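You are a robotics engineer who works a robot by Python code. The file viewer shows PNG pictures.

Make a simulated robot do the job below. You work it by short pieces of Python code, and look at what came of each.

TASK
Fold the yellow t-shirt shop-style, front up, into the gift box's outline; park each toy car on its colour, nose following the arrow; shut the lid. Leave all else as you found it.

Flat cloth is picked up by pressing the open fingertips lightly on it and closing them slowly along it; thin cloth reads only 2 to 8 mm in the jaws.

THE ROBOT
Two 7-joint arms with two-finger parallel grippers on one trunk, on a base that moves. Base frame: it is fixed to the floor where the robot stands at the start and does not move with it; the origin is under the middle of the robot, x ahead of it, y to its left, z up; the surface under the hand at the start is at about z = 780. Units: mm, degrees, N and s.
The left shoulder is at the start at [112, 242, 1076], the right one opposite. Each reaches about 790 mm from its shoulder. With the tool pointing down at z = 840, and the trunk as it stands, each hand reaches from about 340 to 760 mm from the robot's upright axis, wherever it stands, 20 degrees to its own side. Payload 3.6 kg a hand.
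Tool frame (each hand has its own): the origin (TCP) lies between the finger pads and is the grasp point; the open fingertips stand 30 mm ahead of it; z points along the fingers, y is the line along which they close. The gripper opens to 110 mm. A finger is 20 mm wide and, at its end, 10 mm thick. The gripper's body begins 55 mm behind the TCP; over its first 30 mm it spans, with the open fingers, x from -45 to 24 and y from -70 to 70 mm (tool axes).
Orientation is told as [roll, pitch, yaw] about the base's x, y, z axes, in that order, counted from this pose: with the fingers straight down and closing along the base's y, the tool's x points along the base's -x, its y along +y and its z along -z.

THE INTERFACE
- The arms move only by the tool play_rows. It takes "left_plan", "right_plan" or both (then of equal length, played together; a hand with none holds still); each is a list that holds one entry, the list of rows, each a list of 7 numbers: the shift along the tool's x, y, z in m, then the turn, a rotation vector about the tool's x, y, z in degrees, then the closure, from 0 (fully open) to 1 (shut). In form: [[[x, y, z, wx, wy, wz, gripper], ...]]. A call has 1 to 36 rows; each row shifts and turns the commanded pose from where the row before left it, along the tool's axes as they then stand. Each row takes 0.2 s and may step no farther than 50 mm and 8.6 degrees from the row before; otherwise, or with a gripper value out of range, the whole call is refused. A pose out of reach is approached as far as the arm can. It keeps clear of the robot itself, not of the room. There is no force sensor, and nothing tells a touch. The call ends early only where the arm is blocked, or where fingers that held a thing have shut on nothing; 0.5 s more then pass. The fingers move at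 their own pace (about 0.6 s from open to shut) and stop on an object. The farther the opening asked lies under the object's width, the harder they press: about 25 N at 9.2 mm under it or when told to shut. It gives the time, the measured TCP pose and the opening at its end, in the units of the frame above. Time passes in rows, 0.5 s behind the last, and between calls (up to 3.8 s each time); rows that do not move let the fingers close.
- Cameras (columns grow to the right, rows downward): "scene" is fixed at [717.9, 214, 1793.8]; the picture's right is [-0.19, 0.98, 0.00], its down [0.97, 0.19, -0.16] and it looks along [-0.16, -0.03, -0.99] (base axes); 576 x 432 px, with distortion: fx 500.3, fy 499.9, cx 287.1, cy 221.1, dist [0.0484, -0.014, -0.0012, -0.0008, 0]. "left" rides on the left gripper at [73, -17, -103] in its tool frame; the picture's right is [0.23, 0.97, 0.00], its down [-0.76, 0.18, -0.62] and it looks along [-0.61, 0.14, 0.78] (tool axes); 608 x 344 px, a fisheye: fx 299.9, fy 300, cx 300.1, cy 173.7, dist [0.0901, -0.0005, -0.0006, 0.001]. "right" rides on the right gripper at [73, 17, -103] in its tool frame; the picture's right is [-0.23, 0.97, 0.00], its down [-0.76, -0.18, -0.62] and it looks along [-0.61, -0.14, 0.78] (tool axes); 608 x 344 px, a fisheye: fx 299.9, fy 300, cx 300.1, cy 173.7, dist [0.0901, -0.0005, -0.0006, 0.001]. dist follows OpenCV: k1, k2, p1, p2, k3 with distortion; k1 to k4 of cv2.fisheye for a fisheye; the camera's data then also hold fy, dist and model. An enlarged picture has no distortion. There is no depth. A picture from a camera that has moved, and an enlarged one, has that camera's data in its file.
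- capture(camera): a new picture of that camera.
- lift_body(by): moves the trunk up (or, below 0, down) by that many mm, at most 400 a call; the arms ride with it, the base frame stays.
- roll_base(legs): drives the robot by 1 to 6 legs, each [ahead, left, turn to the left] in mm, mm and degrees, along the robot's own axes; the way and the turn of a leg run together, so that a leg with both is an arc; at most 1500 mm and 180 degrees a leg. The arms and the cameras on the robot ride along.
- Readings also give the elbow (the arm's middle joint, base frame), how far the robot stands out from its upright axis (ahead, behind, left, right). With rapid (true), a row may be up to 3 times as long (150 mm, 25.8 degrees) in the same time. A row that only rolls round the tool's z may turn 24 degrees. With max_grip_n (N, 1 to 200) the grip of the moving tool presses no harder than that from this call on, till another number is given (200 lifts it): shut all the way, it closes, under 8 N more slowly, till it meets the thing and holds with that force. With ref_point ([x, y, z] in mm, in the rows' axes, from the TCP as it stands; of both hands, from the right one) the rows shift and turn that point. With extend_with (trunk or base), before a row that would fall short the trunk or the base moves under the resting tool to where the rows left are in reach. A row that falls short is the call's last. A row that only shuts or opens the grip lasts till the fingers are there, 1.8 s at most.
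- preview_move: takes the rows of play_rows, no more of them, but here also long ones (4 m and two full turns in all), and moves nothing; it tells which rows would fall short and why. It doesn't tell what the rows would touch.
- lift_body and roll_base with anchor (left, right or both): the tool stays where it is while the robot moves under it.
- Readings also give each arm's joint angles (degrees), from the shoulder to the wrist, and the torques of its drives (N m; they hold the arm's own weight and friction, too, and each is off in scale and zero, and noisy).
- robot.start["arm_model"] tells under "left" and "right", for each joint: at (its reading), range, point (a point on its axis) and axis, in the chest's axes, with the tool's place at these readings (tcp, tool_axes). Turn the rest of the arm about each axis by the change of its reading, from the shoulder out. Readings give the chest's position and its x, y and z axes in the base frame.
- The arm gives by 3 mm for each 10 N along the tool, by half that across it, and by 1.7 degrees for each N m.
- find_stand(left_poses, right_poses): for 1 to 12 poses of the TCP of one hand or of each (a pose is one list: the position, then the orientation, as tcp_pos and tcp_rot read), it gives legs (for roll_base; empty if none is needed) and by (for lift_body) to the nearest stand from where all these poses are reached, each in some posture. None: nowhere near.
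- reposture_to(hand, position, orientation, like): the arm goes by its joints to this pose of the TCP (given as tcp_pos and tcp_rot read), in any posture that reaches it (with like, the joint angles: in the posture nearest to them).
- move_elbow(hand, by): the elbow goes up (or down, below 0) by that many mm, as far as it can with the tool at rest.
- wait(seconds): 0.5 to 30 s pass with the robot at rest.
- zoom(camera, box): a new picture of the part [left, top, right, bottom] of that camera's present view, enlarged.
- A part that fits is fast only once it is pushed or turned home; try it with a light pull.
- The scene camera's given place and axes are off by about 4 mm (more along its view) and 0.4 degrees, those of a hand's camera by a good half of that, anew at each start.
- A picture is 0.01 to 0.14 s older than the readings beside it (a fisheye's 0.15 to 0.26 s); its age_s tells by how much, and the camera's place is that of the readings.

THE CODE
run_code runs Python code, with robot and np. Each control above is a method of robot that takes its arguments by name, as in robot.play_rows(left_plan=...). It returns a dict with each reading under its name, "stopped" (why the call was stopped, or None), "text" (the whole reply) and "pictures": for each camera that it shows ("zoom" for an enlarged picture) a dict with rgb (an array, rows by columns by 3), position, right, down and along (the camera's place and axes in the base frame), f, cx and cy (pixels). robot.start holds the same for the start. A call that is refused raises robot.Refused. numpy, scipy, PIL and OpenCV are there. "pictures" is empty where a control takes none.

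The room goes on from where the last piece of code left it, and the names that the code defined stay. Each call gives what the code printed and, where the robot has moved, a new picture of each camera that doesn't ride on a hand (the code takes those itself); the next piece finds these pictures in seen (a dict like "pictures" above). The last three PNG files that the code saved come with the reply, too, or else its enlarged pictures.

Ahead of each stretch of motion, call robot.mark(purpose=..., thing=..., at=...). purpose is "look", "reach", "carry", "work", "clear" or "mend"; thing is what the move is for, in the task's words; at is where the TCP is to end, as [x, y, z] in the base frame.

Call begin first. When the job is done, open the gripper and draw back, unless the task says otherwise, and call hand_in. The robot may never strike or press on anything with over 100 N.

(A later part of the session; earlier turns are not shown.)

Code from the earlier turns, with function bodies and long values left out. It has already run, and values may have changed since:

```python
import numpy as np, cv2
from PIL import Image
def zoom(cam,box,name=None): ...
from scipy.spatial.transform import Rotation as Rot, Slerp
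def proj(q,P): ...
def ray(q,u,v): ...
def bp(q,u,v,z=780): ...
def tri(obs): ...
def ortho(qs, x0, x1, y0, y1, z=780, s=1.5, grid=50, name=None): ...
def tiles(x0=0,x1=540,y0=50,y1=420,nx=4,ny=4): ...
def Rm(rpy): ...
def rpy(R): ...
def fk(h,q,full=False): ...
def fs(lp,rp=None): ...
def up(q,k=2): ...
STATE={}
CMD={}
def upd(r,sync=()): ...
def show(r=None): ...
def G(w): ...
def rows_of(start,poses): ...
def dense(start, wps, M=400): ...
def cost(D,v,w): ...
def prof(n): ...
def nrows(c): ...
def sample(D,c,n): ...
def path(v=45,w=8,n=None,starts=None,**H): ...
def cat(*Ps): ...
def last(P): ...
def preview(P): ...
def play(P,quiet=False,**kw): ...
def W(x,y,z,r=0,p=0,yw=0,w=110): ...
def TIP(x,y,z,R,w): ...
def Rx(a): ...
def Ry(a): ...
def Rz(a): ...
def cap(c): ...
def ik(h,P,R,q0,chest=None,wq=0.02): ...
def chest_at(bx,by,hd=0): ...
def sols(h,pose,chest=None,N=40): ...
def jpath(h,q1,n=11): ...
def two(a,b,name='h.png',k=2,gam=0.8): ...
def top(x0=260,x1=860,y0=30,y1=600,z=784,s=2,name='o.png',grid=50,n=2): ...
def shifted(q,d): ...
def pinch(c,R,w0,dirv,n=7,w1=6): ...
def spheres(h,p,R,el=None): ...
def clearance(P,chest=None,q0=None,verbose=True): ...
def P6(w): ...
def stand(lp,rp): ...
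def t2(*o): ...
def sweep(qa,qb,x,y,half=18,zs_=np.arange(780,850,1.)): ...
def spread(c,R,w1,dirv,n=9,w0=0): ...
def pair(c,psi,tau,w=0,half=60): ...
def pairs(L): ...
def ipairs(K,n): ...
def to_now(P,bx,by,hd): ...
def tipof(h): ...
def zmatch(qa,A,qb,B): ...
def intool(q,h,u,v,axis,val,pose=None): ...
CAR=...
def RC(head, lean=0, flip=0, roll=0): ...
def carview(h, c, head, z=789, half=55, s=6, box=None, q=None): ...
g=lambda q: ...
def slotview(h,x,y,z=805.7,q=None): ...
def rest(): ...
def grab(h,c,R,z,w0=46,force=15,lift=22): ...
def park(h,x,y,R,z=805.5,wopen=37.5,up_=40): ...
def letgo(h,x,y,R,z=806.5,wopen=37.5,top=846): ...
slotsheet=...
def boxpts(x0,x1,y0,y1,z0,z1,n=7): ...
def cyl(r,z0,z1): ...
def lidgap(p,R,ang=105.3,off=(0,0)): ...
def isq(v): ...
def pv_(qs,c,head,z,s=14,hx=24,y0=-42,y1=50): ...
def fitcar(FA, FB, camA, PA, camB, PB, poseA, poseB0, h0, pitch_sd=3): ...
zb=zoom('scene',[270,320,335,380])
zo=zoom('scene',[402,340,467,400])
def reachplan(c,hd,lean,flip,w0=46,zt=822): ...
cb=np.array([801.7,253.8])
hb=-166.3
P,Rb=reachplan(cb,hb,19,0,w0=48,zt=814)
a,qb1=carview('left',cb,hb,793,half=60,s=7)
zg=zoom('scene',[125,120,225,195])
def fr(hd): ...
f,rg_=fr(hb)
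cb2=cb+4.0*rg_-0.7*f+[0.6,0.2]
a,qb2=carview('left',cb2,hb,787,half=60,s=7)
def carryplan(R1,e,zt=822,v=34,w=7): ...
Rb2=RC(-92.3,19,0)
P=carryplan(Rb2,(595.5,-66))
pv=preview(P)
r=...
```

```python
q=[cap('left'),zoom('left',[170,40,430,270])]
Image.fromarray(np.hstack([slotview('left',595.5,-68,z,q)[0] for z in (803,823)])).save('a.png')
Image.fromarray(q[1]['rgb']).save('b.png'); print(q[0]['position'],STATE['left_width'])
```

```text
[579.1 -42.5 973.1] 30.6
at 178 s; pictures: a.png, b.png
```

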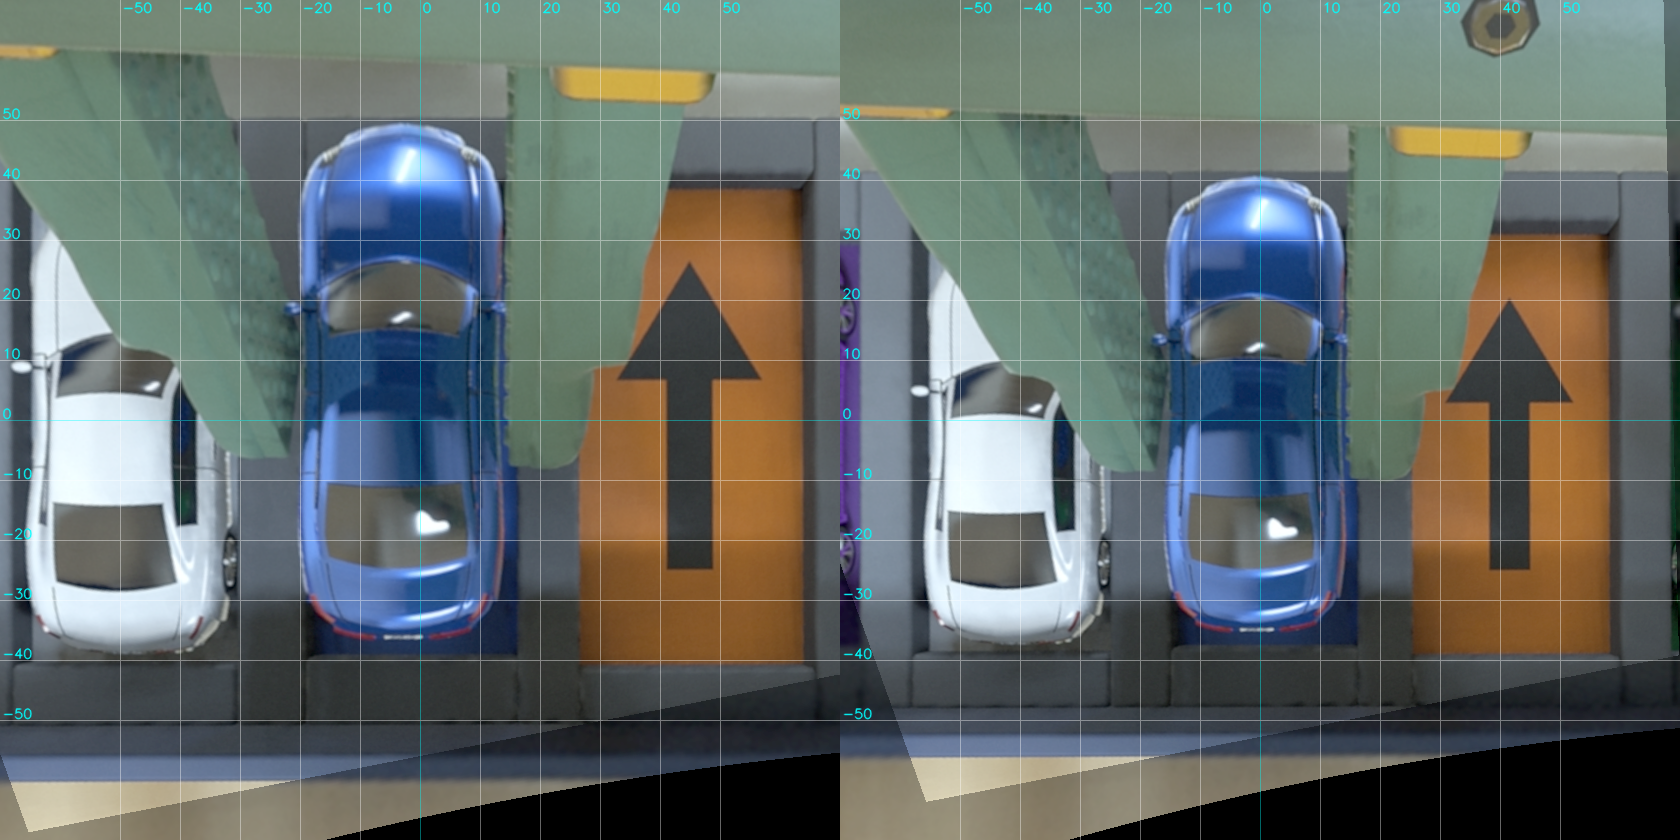

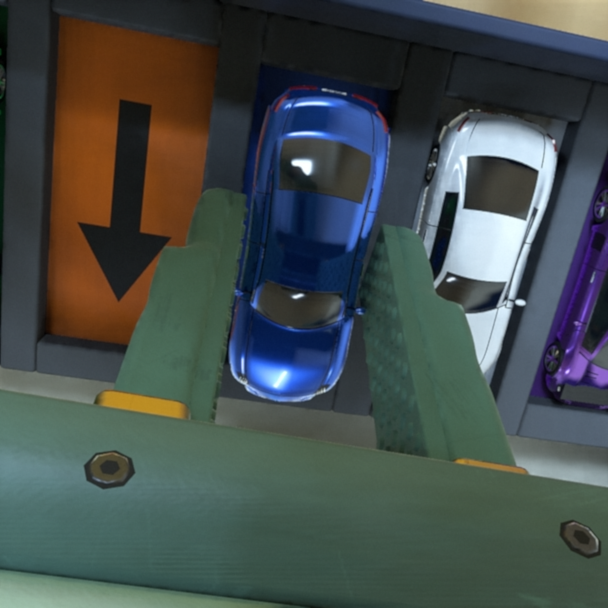

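```python
X,Y=596.6,-64.4
robot.mark(purpose='carry',thing='blue toy car',at=list(np.round(TIP(X,Y,807.5,Rb2,0)[0])))
r=play({'left':[TIP(X,Y,z_,Rb2,0) for z_ in(818,812.5,809,807.5)]},quiet=True)
print(np.round(np.array(STATE['left_tcp_pos'])-CMD['left'][0],1),STATE['left_width'],STATE['left_tcp_rot'],r['stopped'])
q=[cap('left'),zoom('left',[170,40,430,270])]
Image.fromarray(np.hstack([slotview('left',595.5,-68,z,q)[0] for z in (803,810)])).save('a.png')
```

```text
[-0.2 -0.4  1.9] 30.6 [0.3, 19.2, -92.0] None
at 179 s; pictures: scene, a.png
```

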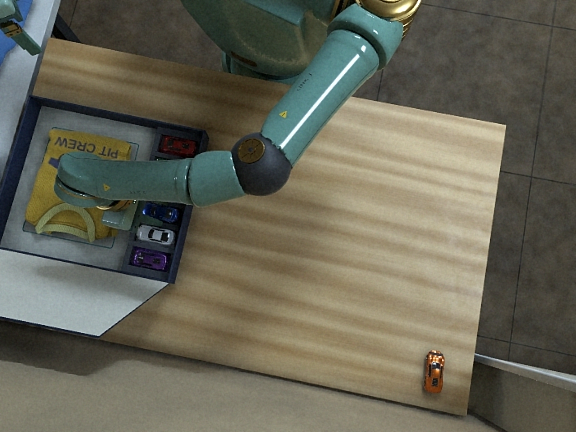

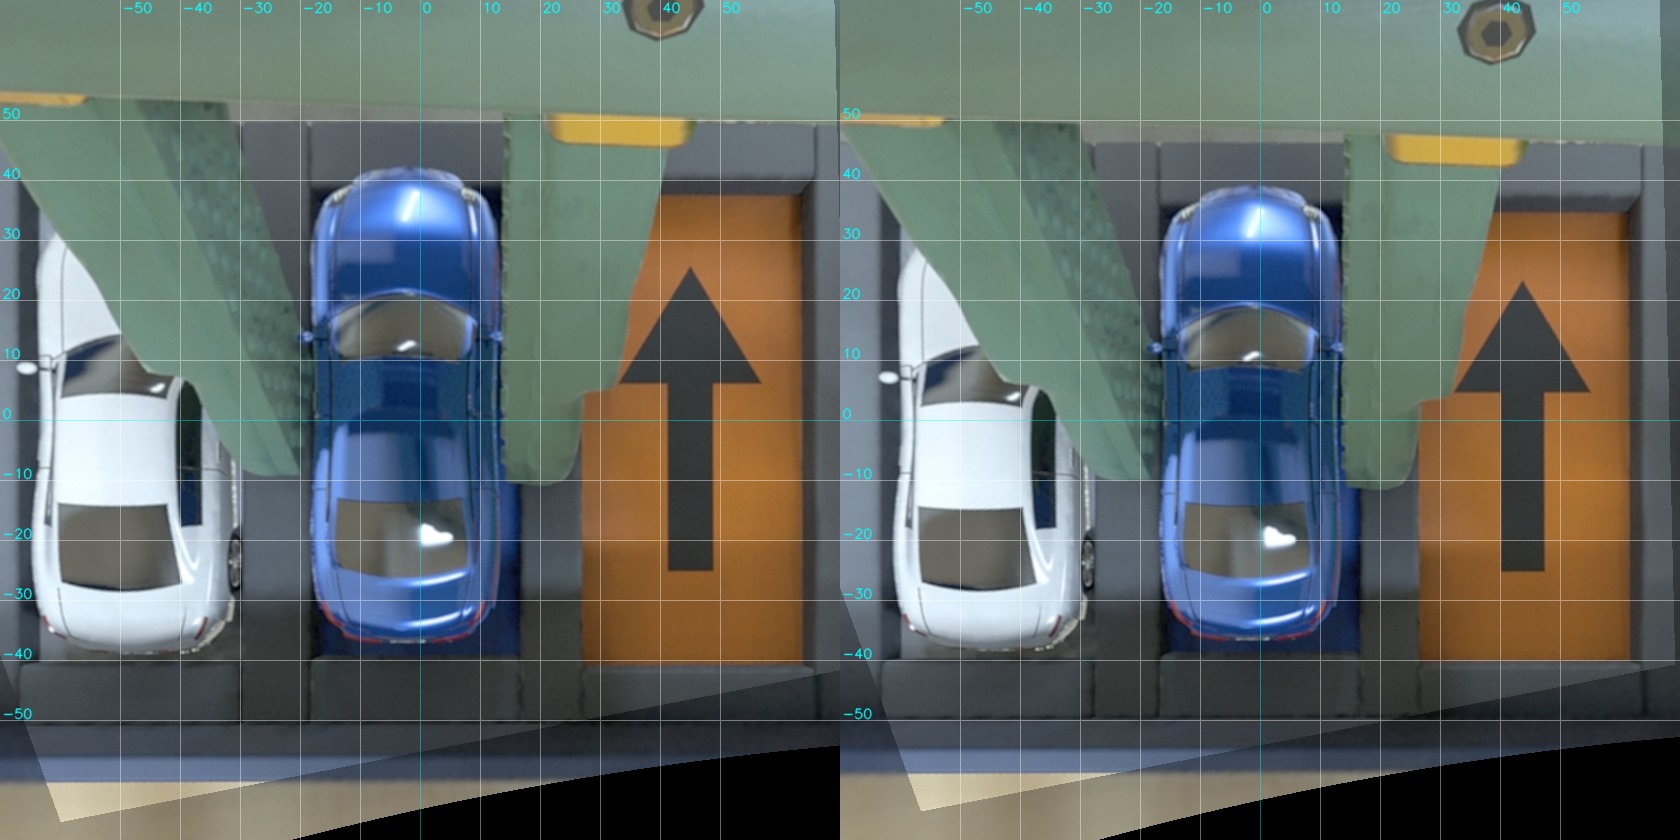

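```python
robot.mark(purpose='clear',thing='blue toy car',at=list(np.round(TIP(X,Y,846,Rb2,0)[0])))
r=play({'left':[TIP(X-0.4,Y+0.3,809.5,Rb2,35.5),TIP(X-0.4,Y+0.3,810.5,Rb2,35.5),TIP(X-0.4,Y,821,Rb2,35.5),TIP(X,Y,839,Rb2,35.5),TIP(X,Y,846,Rb2,35.5)]},quiet=True)
print(np.round(np.array(STATE['left_tcp_pos'])-CMD['left'][0],1),STATE['left_width'],STATE['left_tcp_rot'],r['stopped'])
q=[cap('left'),zoom('left',[190,20,410,230])]
Image.fromarray(np.hstack([slotview('left',595.5,-68,z,q)[0] for z in (803,)])).save('a.png'); Image.fromarray(q[1]['rgb']).save('b.png')
```

```text
[ 0.2 -0.3 -0.4] 35.5 [0.3, 19.1, -92.0] None
at 180 s; pictures: scene, a.png, b.png
```

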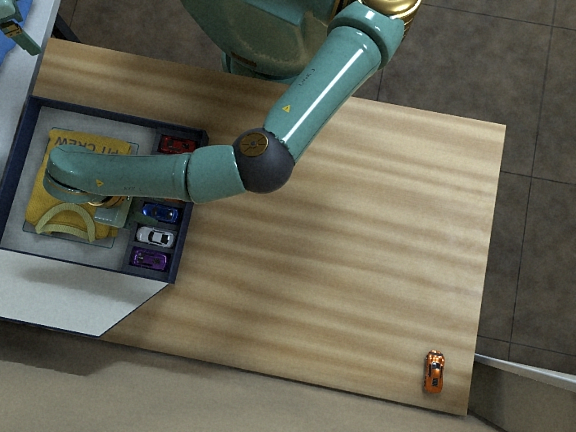

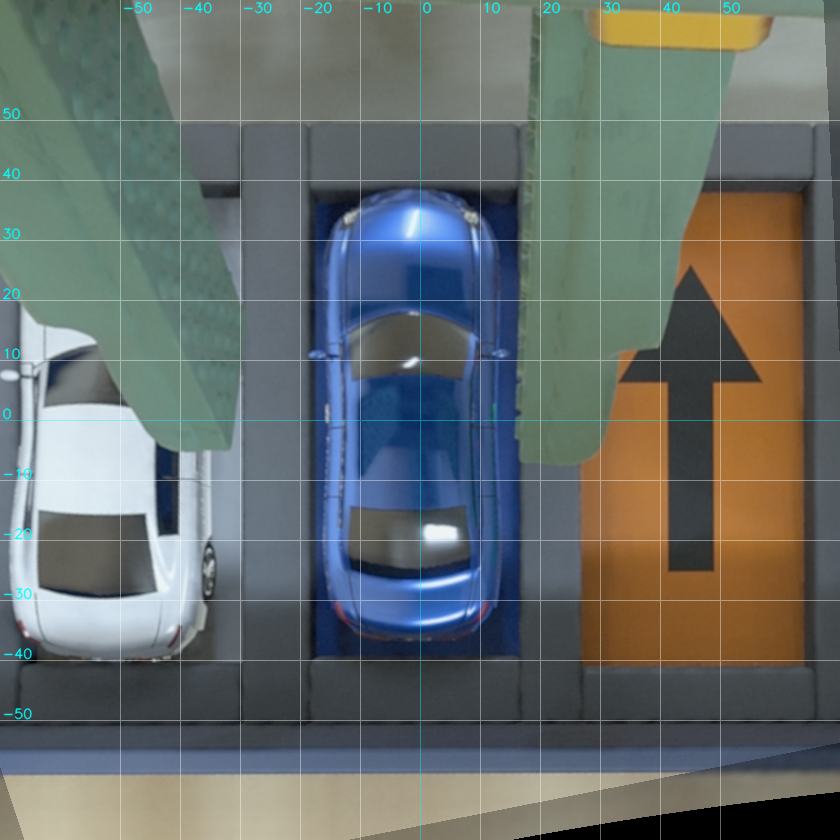

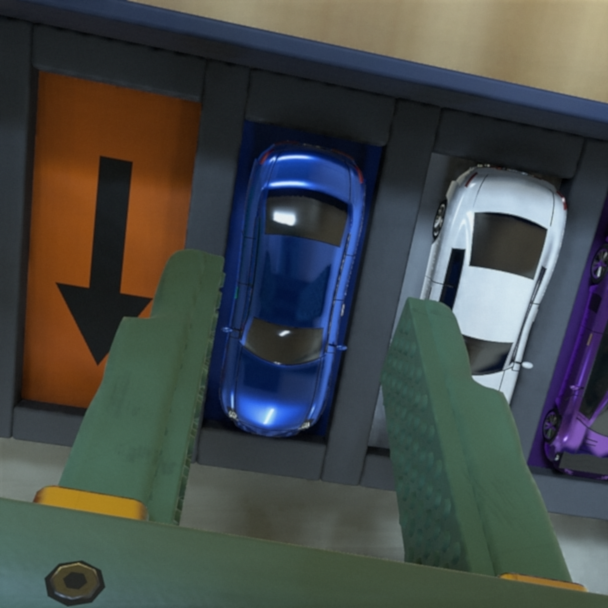

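```python
zg=zoom('scene',[120,190,200,255]); slotsheet([('blue',zg),('white',zg)],'c.png')
qn=zoom('left',[250,50,350,190]); V2,P2_=pv_(qn,(596.5,-68),-90,803,s=14,y0=-46,y1=48); Image.fromarray(V2).save('a.png')
V1,P1_=pv_(zb,CAR['blue'][:2],-166.3,790,s=14,y0=-42,y1=44); Image.fromarray(V1).save('b.png')
```

```text
at 180 s; pictures: c.png, a.png, b.png
```

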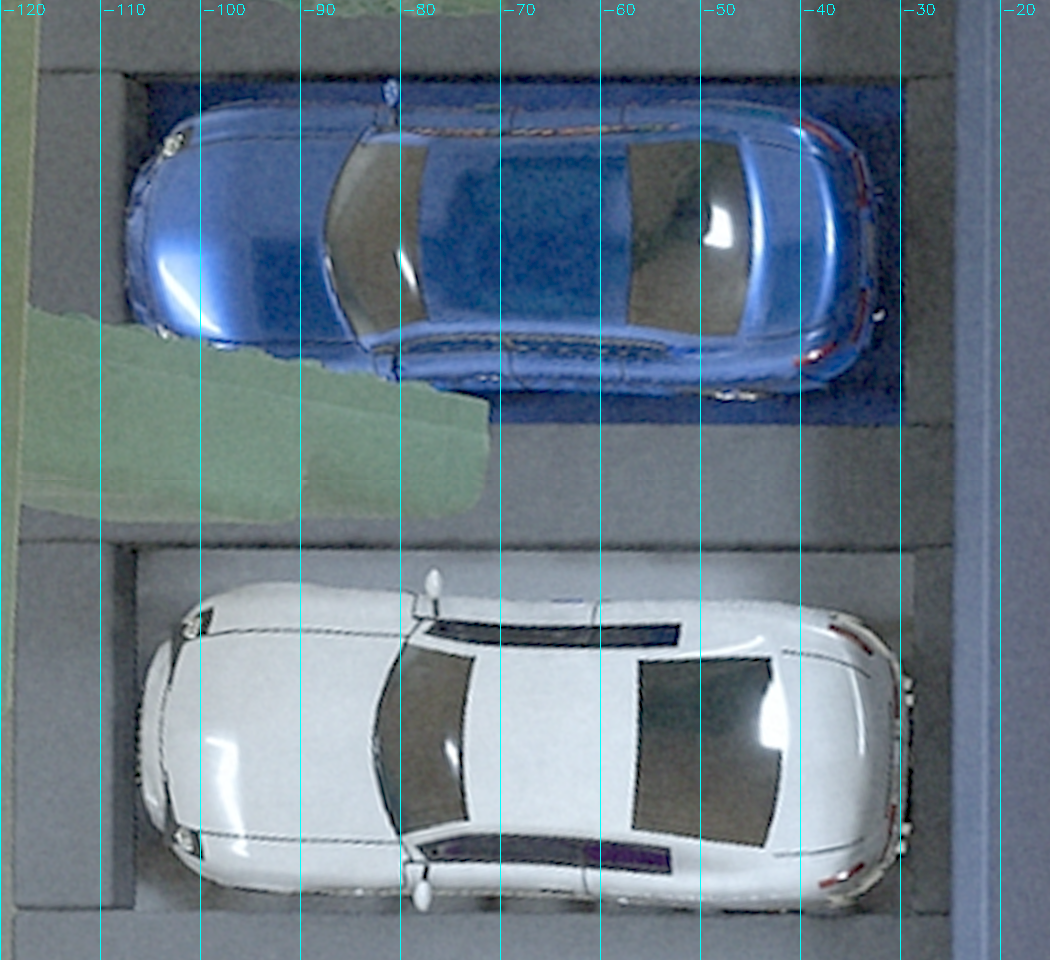

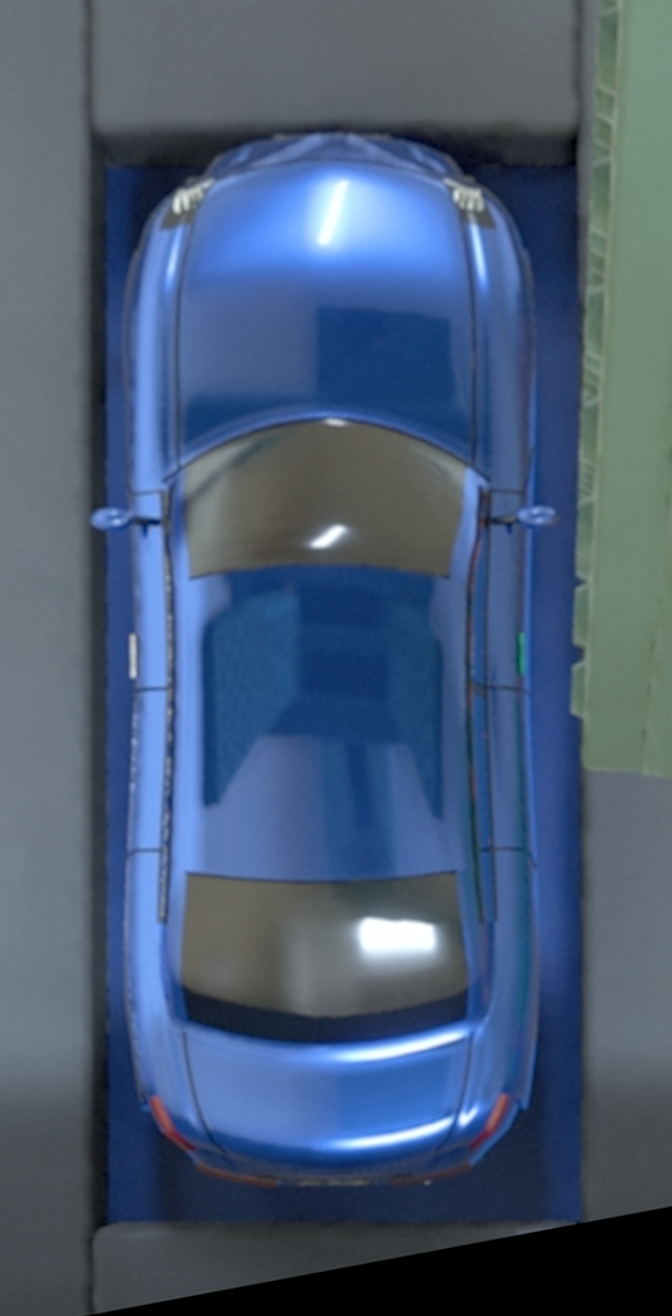

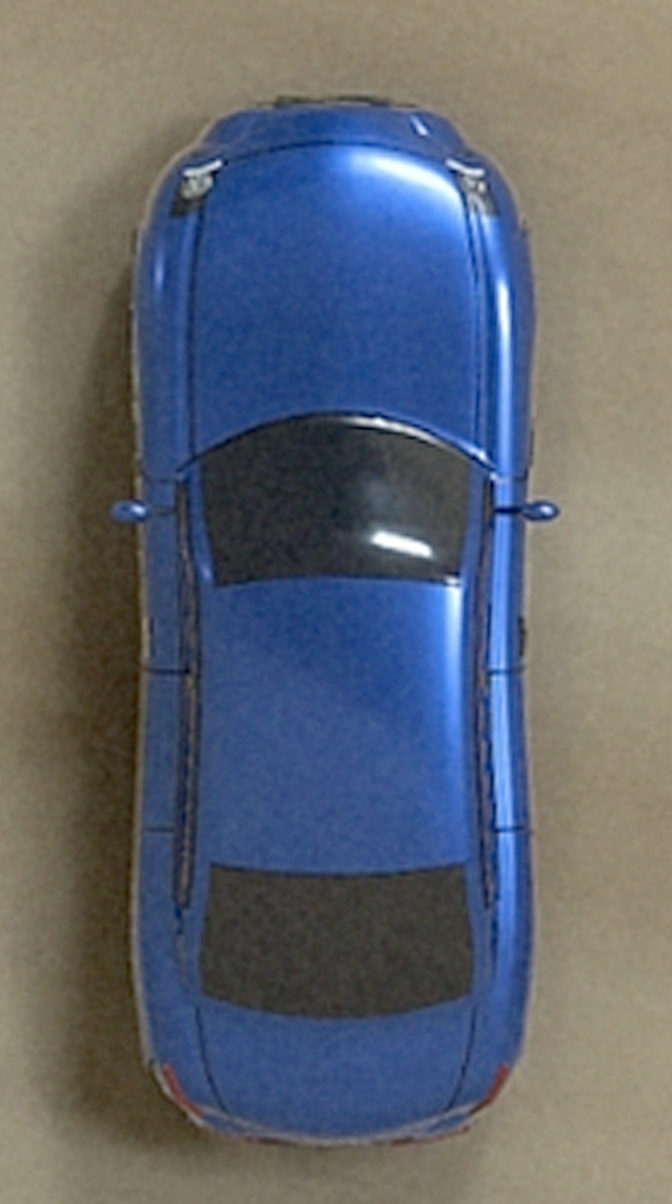

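```python
FA=dict(lamp=((198,185),(473,187)),mir=((128,510),(541,511)),ws=((214,586),(460,585)),rt=((211,864),(465,864)),rb=((200,994),(476,994)),tl=((166,1066),(506,1066)))
FB=dict(lamp=((189,199),(467,199)),mir=((110,518),(537,516)),ws=((191,577),(448,576)),rt=((188,873),(456,871)),rb=((183,1019),(467,1018)),tl=((152,1096),(512,1094)))
h1=dict(lamp=(10.5,2),mir=(15,2),ws=(20.5,2),rt=(20.5,2),rb=(16,2),tl=(12.5,2))
v=fitcar(FA,FB,zb['position'],P1_,qn['position'],P2_,(795,255.3,781.5,-166.3),(597,-68,797,-90,0,0),h1,pitch_sd=10)
V3,P3_=pv_(zg,(588.8,-68),-90,805,s=14,y0=-46,y1=48); Image.fromarray(V3).save('a.png')
```

```text
rms 0.54 A [-0.13  0.05] poseB [ 5.9654e+02 -6.9400e+01  7.9647e+02 -8.9650e+01 -7.0000e-02  2.2000e-01] sd [0.21 0.39 1.04 0.12 1.44 0.73]
lamp [30.9  9.7 11.2]
mir [ 8.  14.6 15. ]
ws [ 3.1  8.6 19.7]
rt [-16.6   8.9  19.6]
rb [-26.2   9.7  16.2]
tl [-31.5  12.2  13.4]
at 180 s; pictures: a.png
```

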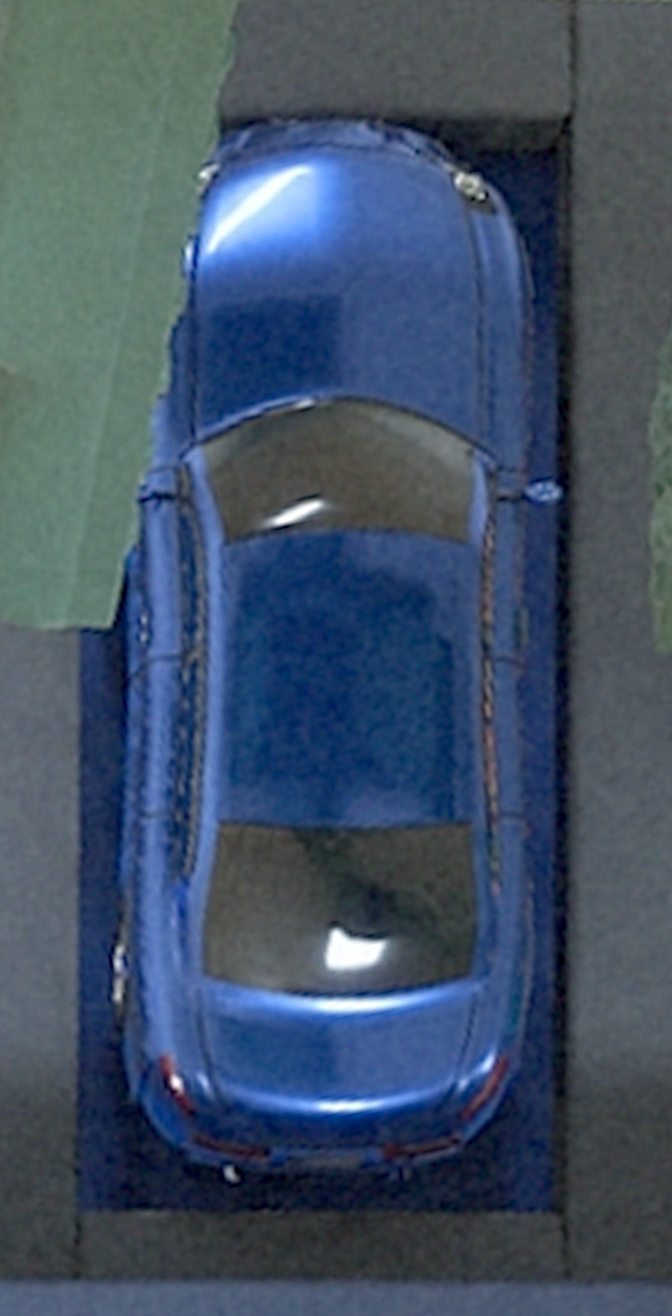

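```python
co=np.array([793.,518.]); ho=-177.5
P,Ro=reachplan(co,ho,17,0,w0=52,zt=812)
print([min(v for k,v in lidgap(p_,R_,off=(6.7,0)).items()) for p_,R_,g_ in P['left']], lidgap(TIP(*co,786,Ro,0)[0],Ro,off=(6.7,0)))
print([np.round(p_+30*R_[:,2]).tolist() for p_,R_,g_ in P['left']][:6])
pv=preview(P)
if 'every row' in pv['text']:
    robot.mark(purpose='reach',thing='orange toy car',at=list(np.round(P['left'][-1][0])))
    r=play(P)
```

```text
[90, 81, 76, 83, 93, 113, 140, 127, 110, 93, 78, 63, 48, 35, 22, 15, 12] {'rail': 473, 'housing': 473, 'bulge': 508, 'flange': 488, 'wrist': 478, 'cam': 531, 'fing': 490, 'wall': 12}
[[601.0, -51.0, 861.0], [614.0, -14.0, 874.0], [627.0, 25.0, 879.0], [640.0, 64.0, 883.0], [653.0, 104.0, 884.0], [666.0, 143.0, 885.0]]
17 rows: every row is in reach
left [782.4, 516.5, 840.2] [0.1, 17.2, -177.2] w 52.7 err [-1.8 -1.1 -0.5] 
   q [82.6, 70.5, -67.8, 62.4, 104.8, -83.6, -147.4] tq [15.31, 9.3, 4.41, 1.55, -0.2, 0.41, 0.1] el [437.1, 512.0, 1038.1]
right [327.3, -342.4, 979.4] [0.1, 0.0, -55.1] w 98.8 err [-0.6 -0.5  0.4] 
   q [144.0, 83.2, -108.3, 138.9, -114.8, 124.2, -126.3] tq [6.25, -5.72, 4.88, -1.74, 0.09, 0.07, -0.02] el [98.9, -511.1, 1109.9]
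base [74.9, 61.0, -14.6] chest [165.2, 38.8, 1081.9] t 184.7
at 185 s; pictures: scene
```

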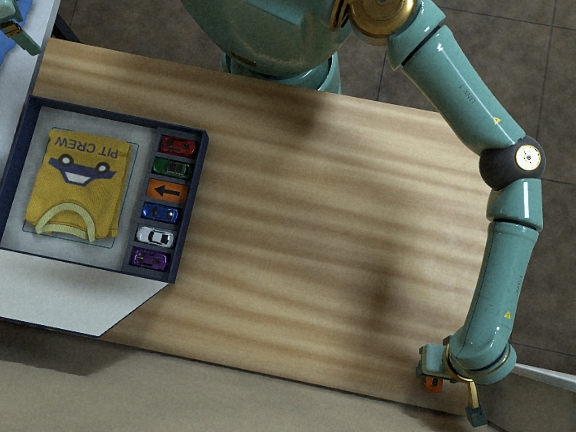

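```python
a,qo1=carview('left',co,ho,787,half=60,s=7)
Image.fromarray(a).save('a.png'); Image.fromarray(qo1[0]['rgb']).resize((1216,688)).save('b.png')
print(qo1[0]['position'])
zg=zoom('scene',[115,190,205,285]); slotsheet([('blue',zg),('white',zg),('purple',zg)],'c.png')
```

```text
[820.8 533.9 961.5]
at 185 s; pictures: a.png, b.png, c.png
```

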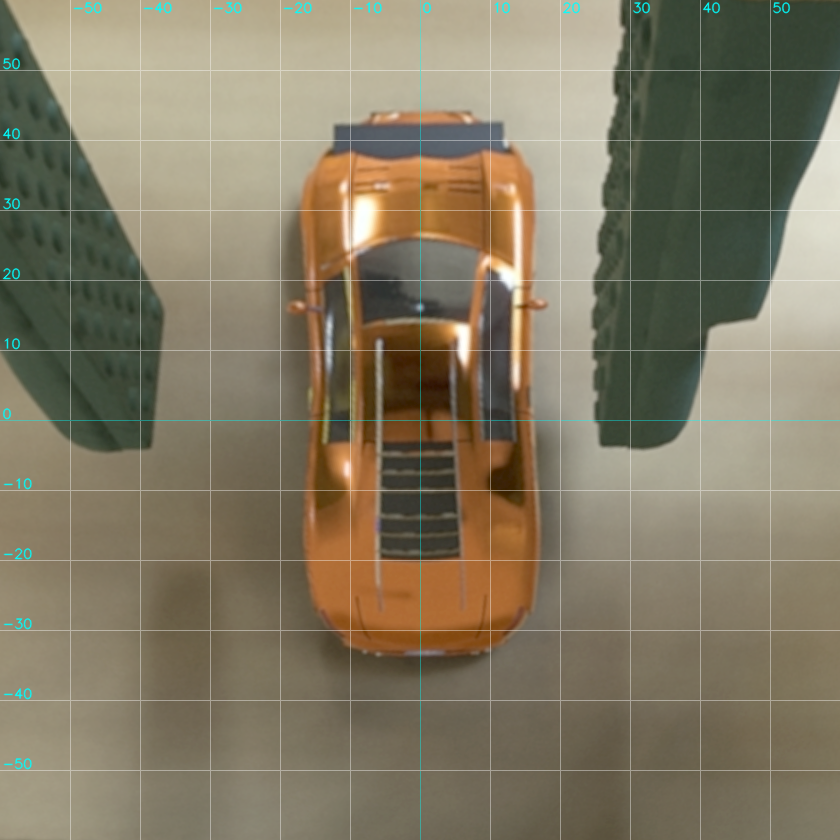

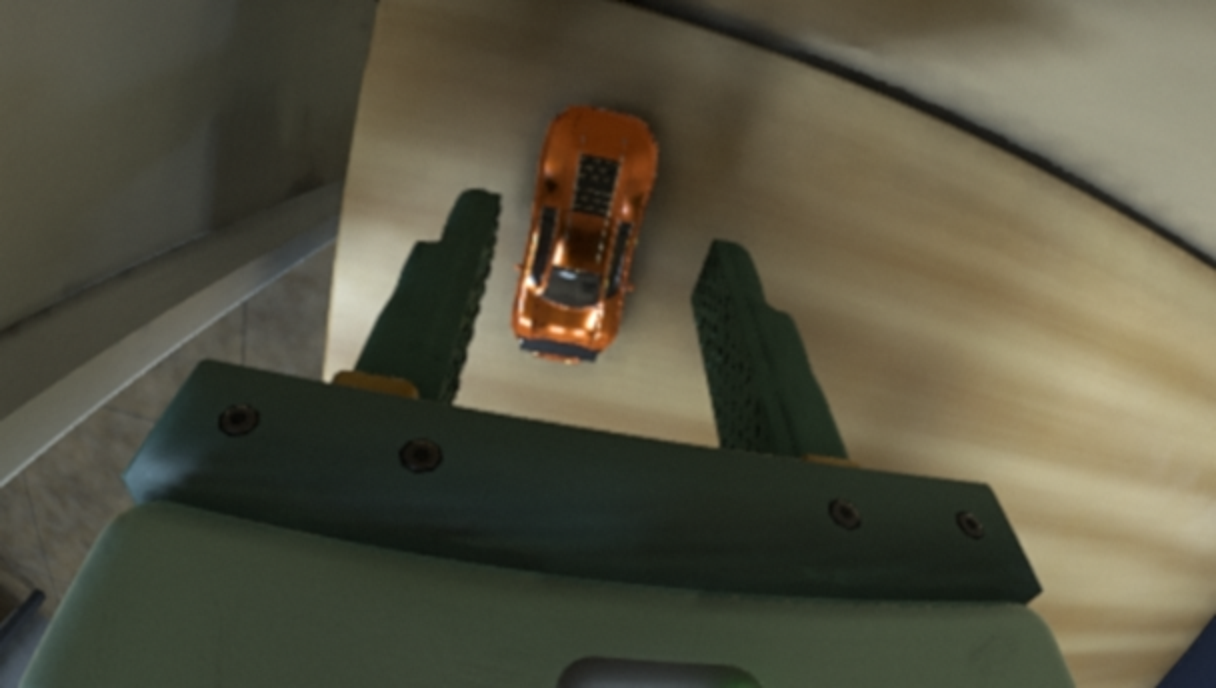

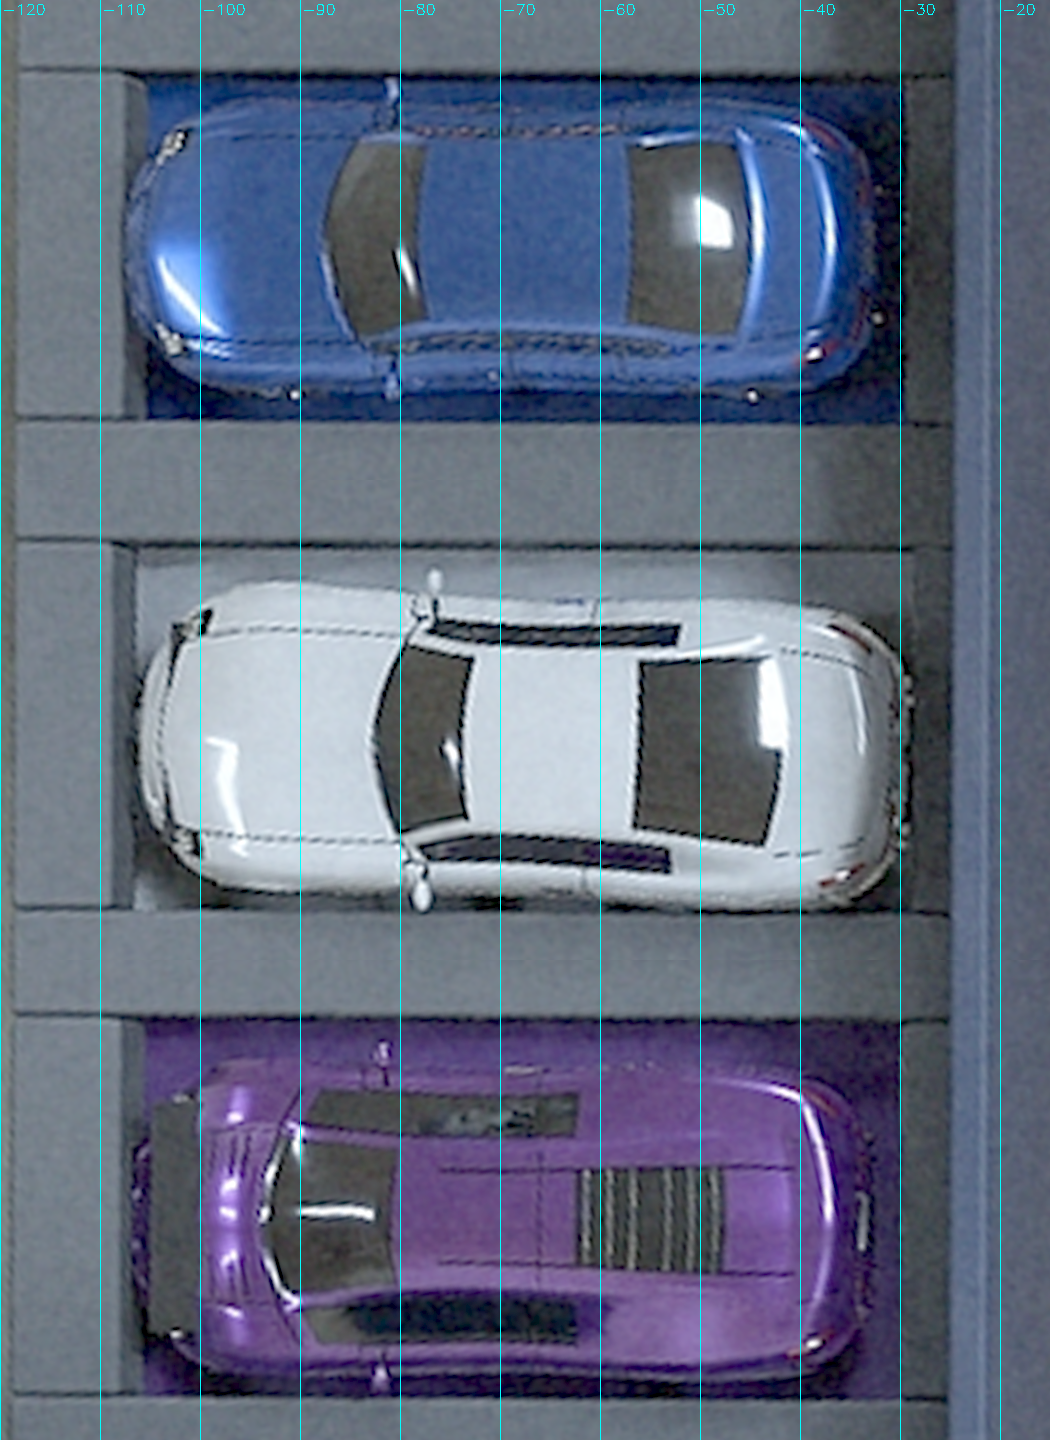

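```python
f,rg_=fr(ho); co2=co+4.5*f+2.3*rg_+[0.8,0.8]
robot.mark(purpose='reach',thing='orange toy car',at=list(np.round(TIP(*co2,786,Ro,0)[0])))
P=path(v=14,left=[TIP(*co2,801,Ro,48),TIP(*co2,785.8,Ro,43)])
P=cat(P,{'left':[(P['left'][-1][0],Ro,1.0)]})
r=play(P,quiet=True,max_grip_n=18); print('closed',STATE['left_width'],'err',np.round(np.array(STATE['left_tcp_pos'])-CMD['left'][0],1),r['stopped'])
a,qo2=carview('left',co2,ho,787,half=60,s=7); Image.fromarray(a).save('a.png')
```

```text
closed 34.2 err [-1.9 -0.2  0.5] None
at 186 s; pictures: scene, a.png
```

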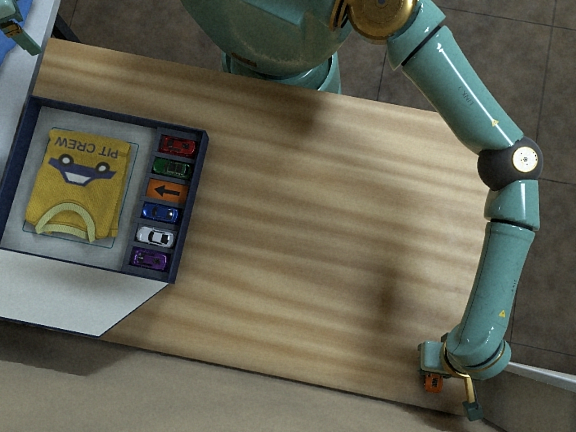

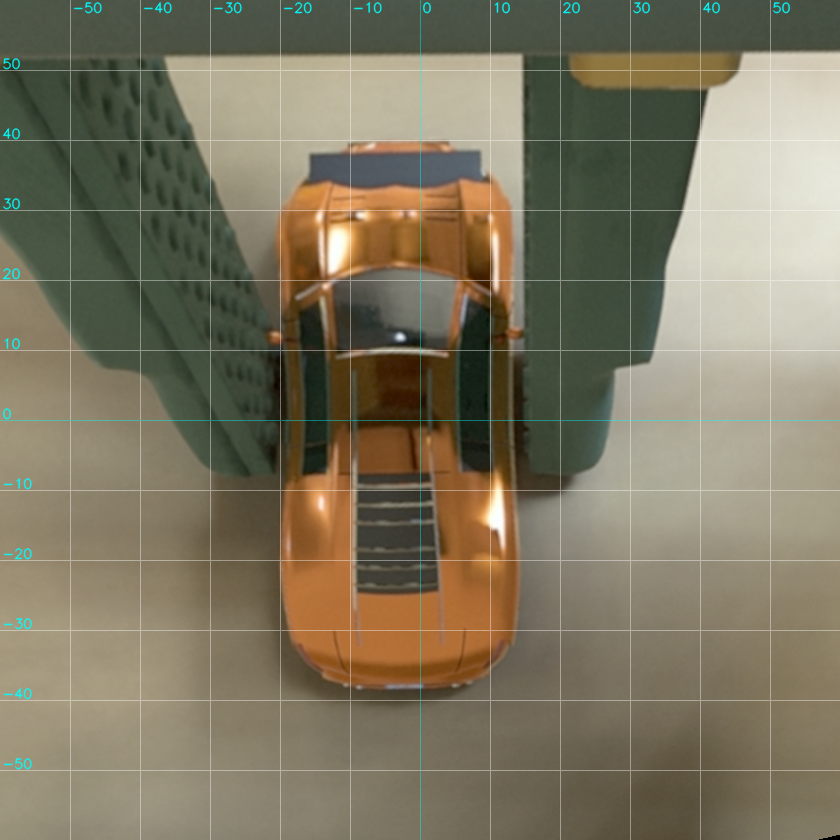

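```python
def carryplan(R1,e,zt=822,v=34,w=7):
    cur=CMD['left']; t0=tipof('left'); S=Slerp([0,1],Rot.from_matrix(np.array([cur[1],R1]))); Rt=lambda t:S([t]).as_matrix()[0]
    e=np.array([e[0],e[1],zt])
    def mid(t,z): 
        p=t0+(e-t0)*t; return (p[0],p[1],z)
    wp=[TIP(*mid(0.0,t0[2]+14),Rt(0),0),TIP(*mid(0.08,830),Rt(0.05),0),TIP(*mid(0.5,866),Rt(0.55),0),TIP(*mid(0.93,868),Rt(0.99),0),TIP(*mid(0.997,848),Rt(1),0),TIP(*e,R1,0)]
    return path(v=v,w=w,left=wp)
Ro2=RC(-90.7,17,0)
P=carryplan(Ro2,(550,-67.5),zt=823,v=38)
print([min(v for k,v in lidgap(p_,R_,off=(6.7,0)).items()) for p_,R_,g_ in P['left']]); print([np.round(p_+30*R_[:,2]).tolist() for p_,R_,g_ in P['left']])
pv=preview(P)
if 'every row' in pv['text']:
    robot.mark(purpose='carry',thing='orange toy car',at=list(np.round(P['left'][-1][0])))
    r=play(P)
```

```text
[17, 28, 42, 57, 72, 88, 105, 122, 140, 156, 151, 131, 116, 108, 107, 111, 123, 134, 137, 134]
[[789.0, 520.0, 804.0], [777.0, 491.0, 824.0], [764.0, 459.0, 834.0], [750.0, 425.0, 842.0], [737.0, 392.0, 849.0], [723.0, 358.0, 855.0], [709.0, 324.0, 860.0], [695.0, 290.0, 863.0], [681.0, 256.0, 865.0], [667.0, 221.0, 866.0], [653.0, 187.0, 867.0], [639.0, 152.0, 867.0], [625.0, 117.0, 867.0], [611.0, 83.0, 868.0], [597.0, 48.0, 868.0], [583.0, 13.0, 868.0], [569.0, -22.0, 868.0], [555.0, -55.0, 859.0], [550.0, -67.0, 836.0], [550.0, -68.0, 823.0]]
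20 rows: every row is in reach
left [549.5, -77.9, 851.2] [0.1, 16.9, -90.6] w 34.2 err [-0.4 -1.6 -0.5] 
   q [109.1, -2.4, -104.2, 77.3, 136.2, -115.1, 40.5] tq [21.23, 2.24, 4.7, 0.06, -0.12, -0.1, 0.04] el [533.9, 150.1, 1095.1]
right [327.4, -342.6, 979.4] [0.1, 0.0, -55.1] w 98.8 err [-0.5 -0.7  0.4] 
   q [143.7, 83.2, -108.5, 138.9, -114.9, 123.9, -126.2] tq [6.24, -5.25, 4.78, -1.71, 0.08, -0.02, -0.01] el [98.1, -509.9, 1112.0]
base [74.9, 61.0, -14.6] chest [164.7, 38.6, 1083.2] t 190.6
at 191 s; pictures: scene
```

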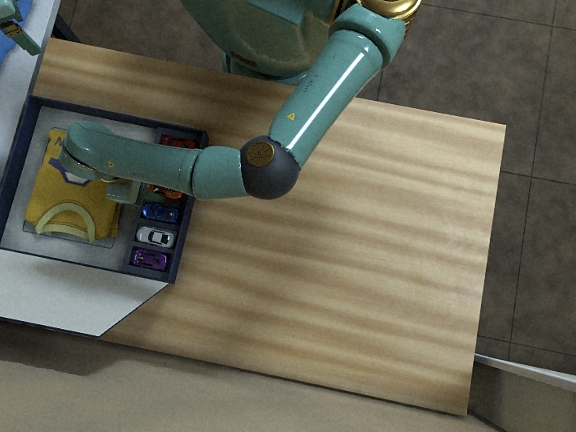

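```python
q=[cap('left'),zoom('left',[170,40,430,270])]
Image.fromarray(np.hstack([slotview('left',550,-68,z,q)[0] for z in (803,824)])).save('a.png')
Image.fromarray(q[1]['rgb']).save('b.png'); print(q[0]['position'],STATE['left_width'])
```

```text
[532.6 -39.6 972.2] 34.2
at 191 s; pictures: a.png, b.png
```

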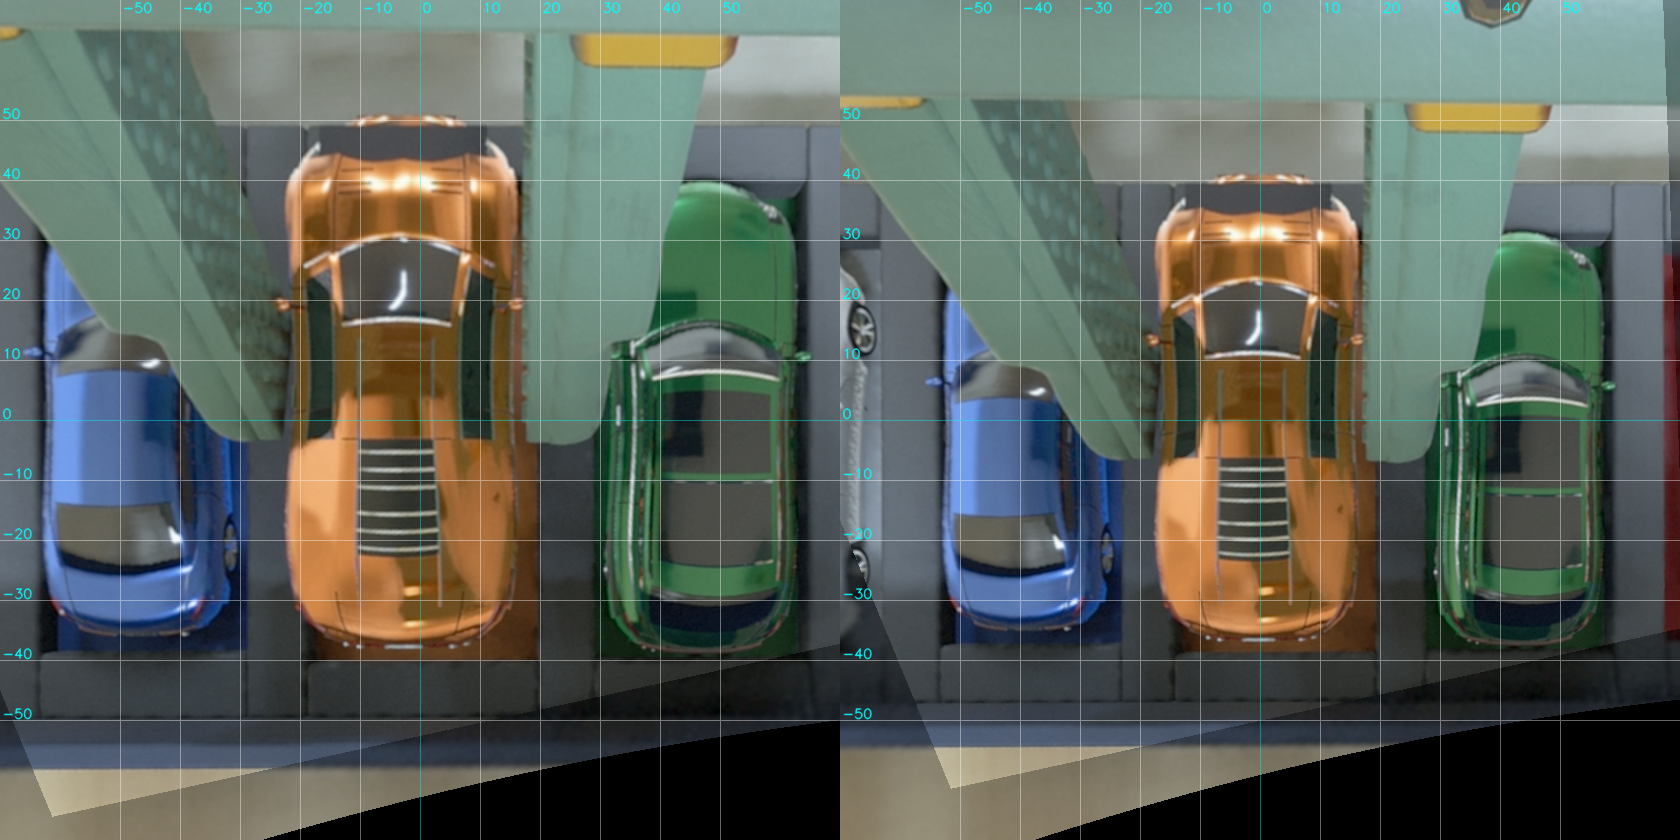

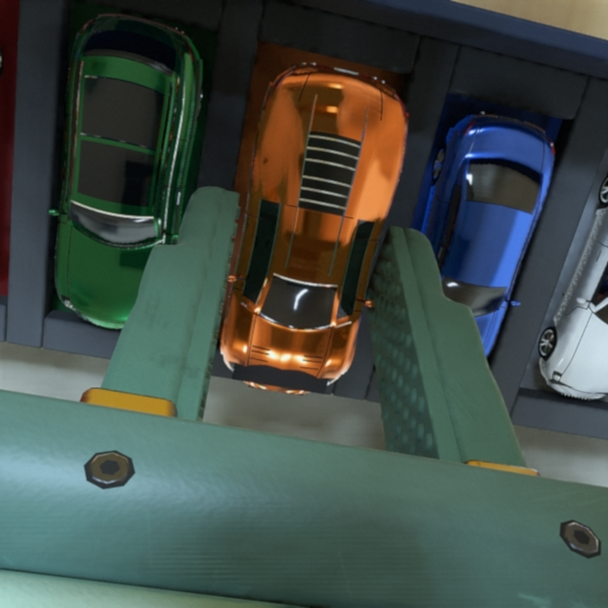

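```python
X,Y=549.0,-66.3
robot.mark(purpose='carry',thing='orange toy car',at=list(np.round(TIP(X,Y,808.5,Ro2,0)[0])))
r=play({'left':[TIP(X,Y,z_,Ro2,0) for z_ in(819,813.5,810,808.5)]},quiet=True)
print(np.round(np.array(STATE['left_tcp_pos'])-CMD['left'][0],1),STATE['left_width'],STATE['left_tcp_rot'],r['stopped'])
q=[cap('left'),zoom('left',[170,40,430,270])]
Image.fromarray(np.hstack([slotview('left',550,-68,z,q)[0] for z in (803,810)])).save('a.png')
```

```text
[-0.7 -1.4  0.5] 34.2 [0.1, 16.9, -90.7] None
at 192 s; pictures: scene, a.png
```

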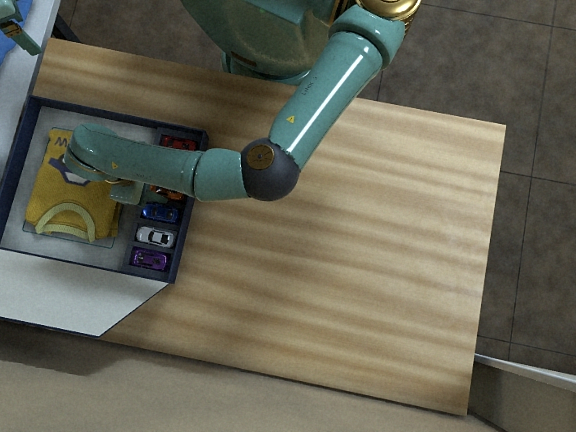

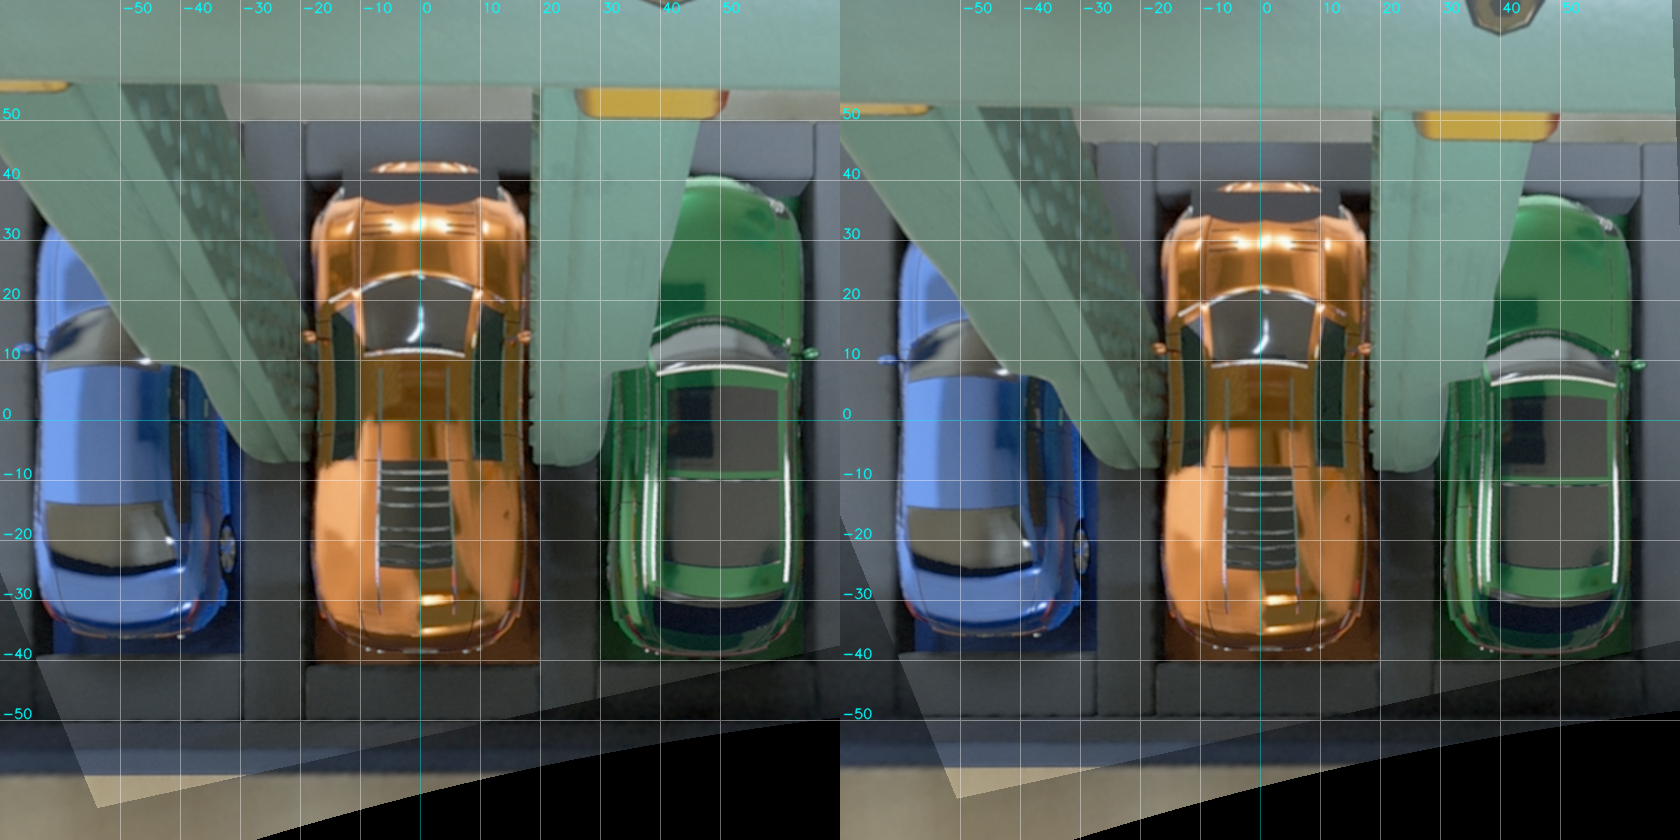

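```python
robot.mark(purpose='clear',thing='orange toy car',at=list(np.round(TIP(X,Y,846,Ro2,0)[0])))
X,Y=549.2,-65.5
r=play({'left':[TIP(X,Y,809,Ro2,0),TIP(X,Y,809.3,Ro2,38.3),TIP(X,Y,810.5,Ro2,38.3),TIP(X,Y,821,Ro2,38.3),TIP(X,Y,839,Ro2,38.3),TIP(X,Y,846,Ro2,38.3)]},quiet=True)
print(np.round(np.array(STATE['left_tcp_pos'])-CMD['left'][0],1),STATE['left_width'],STATE['left_tcp_rot'],r['stopped'])
q=[cap('left'),zoom('left',[190,20,410,230])]
Image.fromarray(np.hstack([slotview('left',550,-68,z,q)[0] for z in (803,)])).save('a.png')
qn=zoom('left',[250,50,360,200]); V2,P2_=pv_(qn,(549.5,-68),-90,803,s=14,y0=-46,y1=48); Image.fromarray(V2).save('b.png')
V1,P1_=pv_(zo,CAR['orange'][:2],-177.5,790,s=14,y0=-42,y1=44); Image.fromarray(V1).save('c.png')
```

```text
[-0.6  0.1 -0.5] 38.1 [0.1, 16.8, -90.7] None
at 194 s; pictures: scene, a.png, b.png, c.png
```

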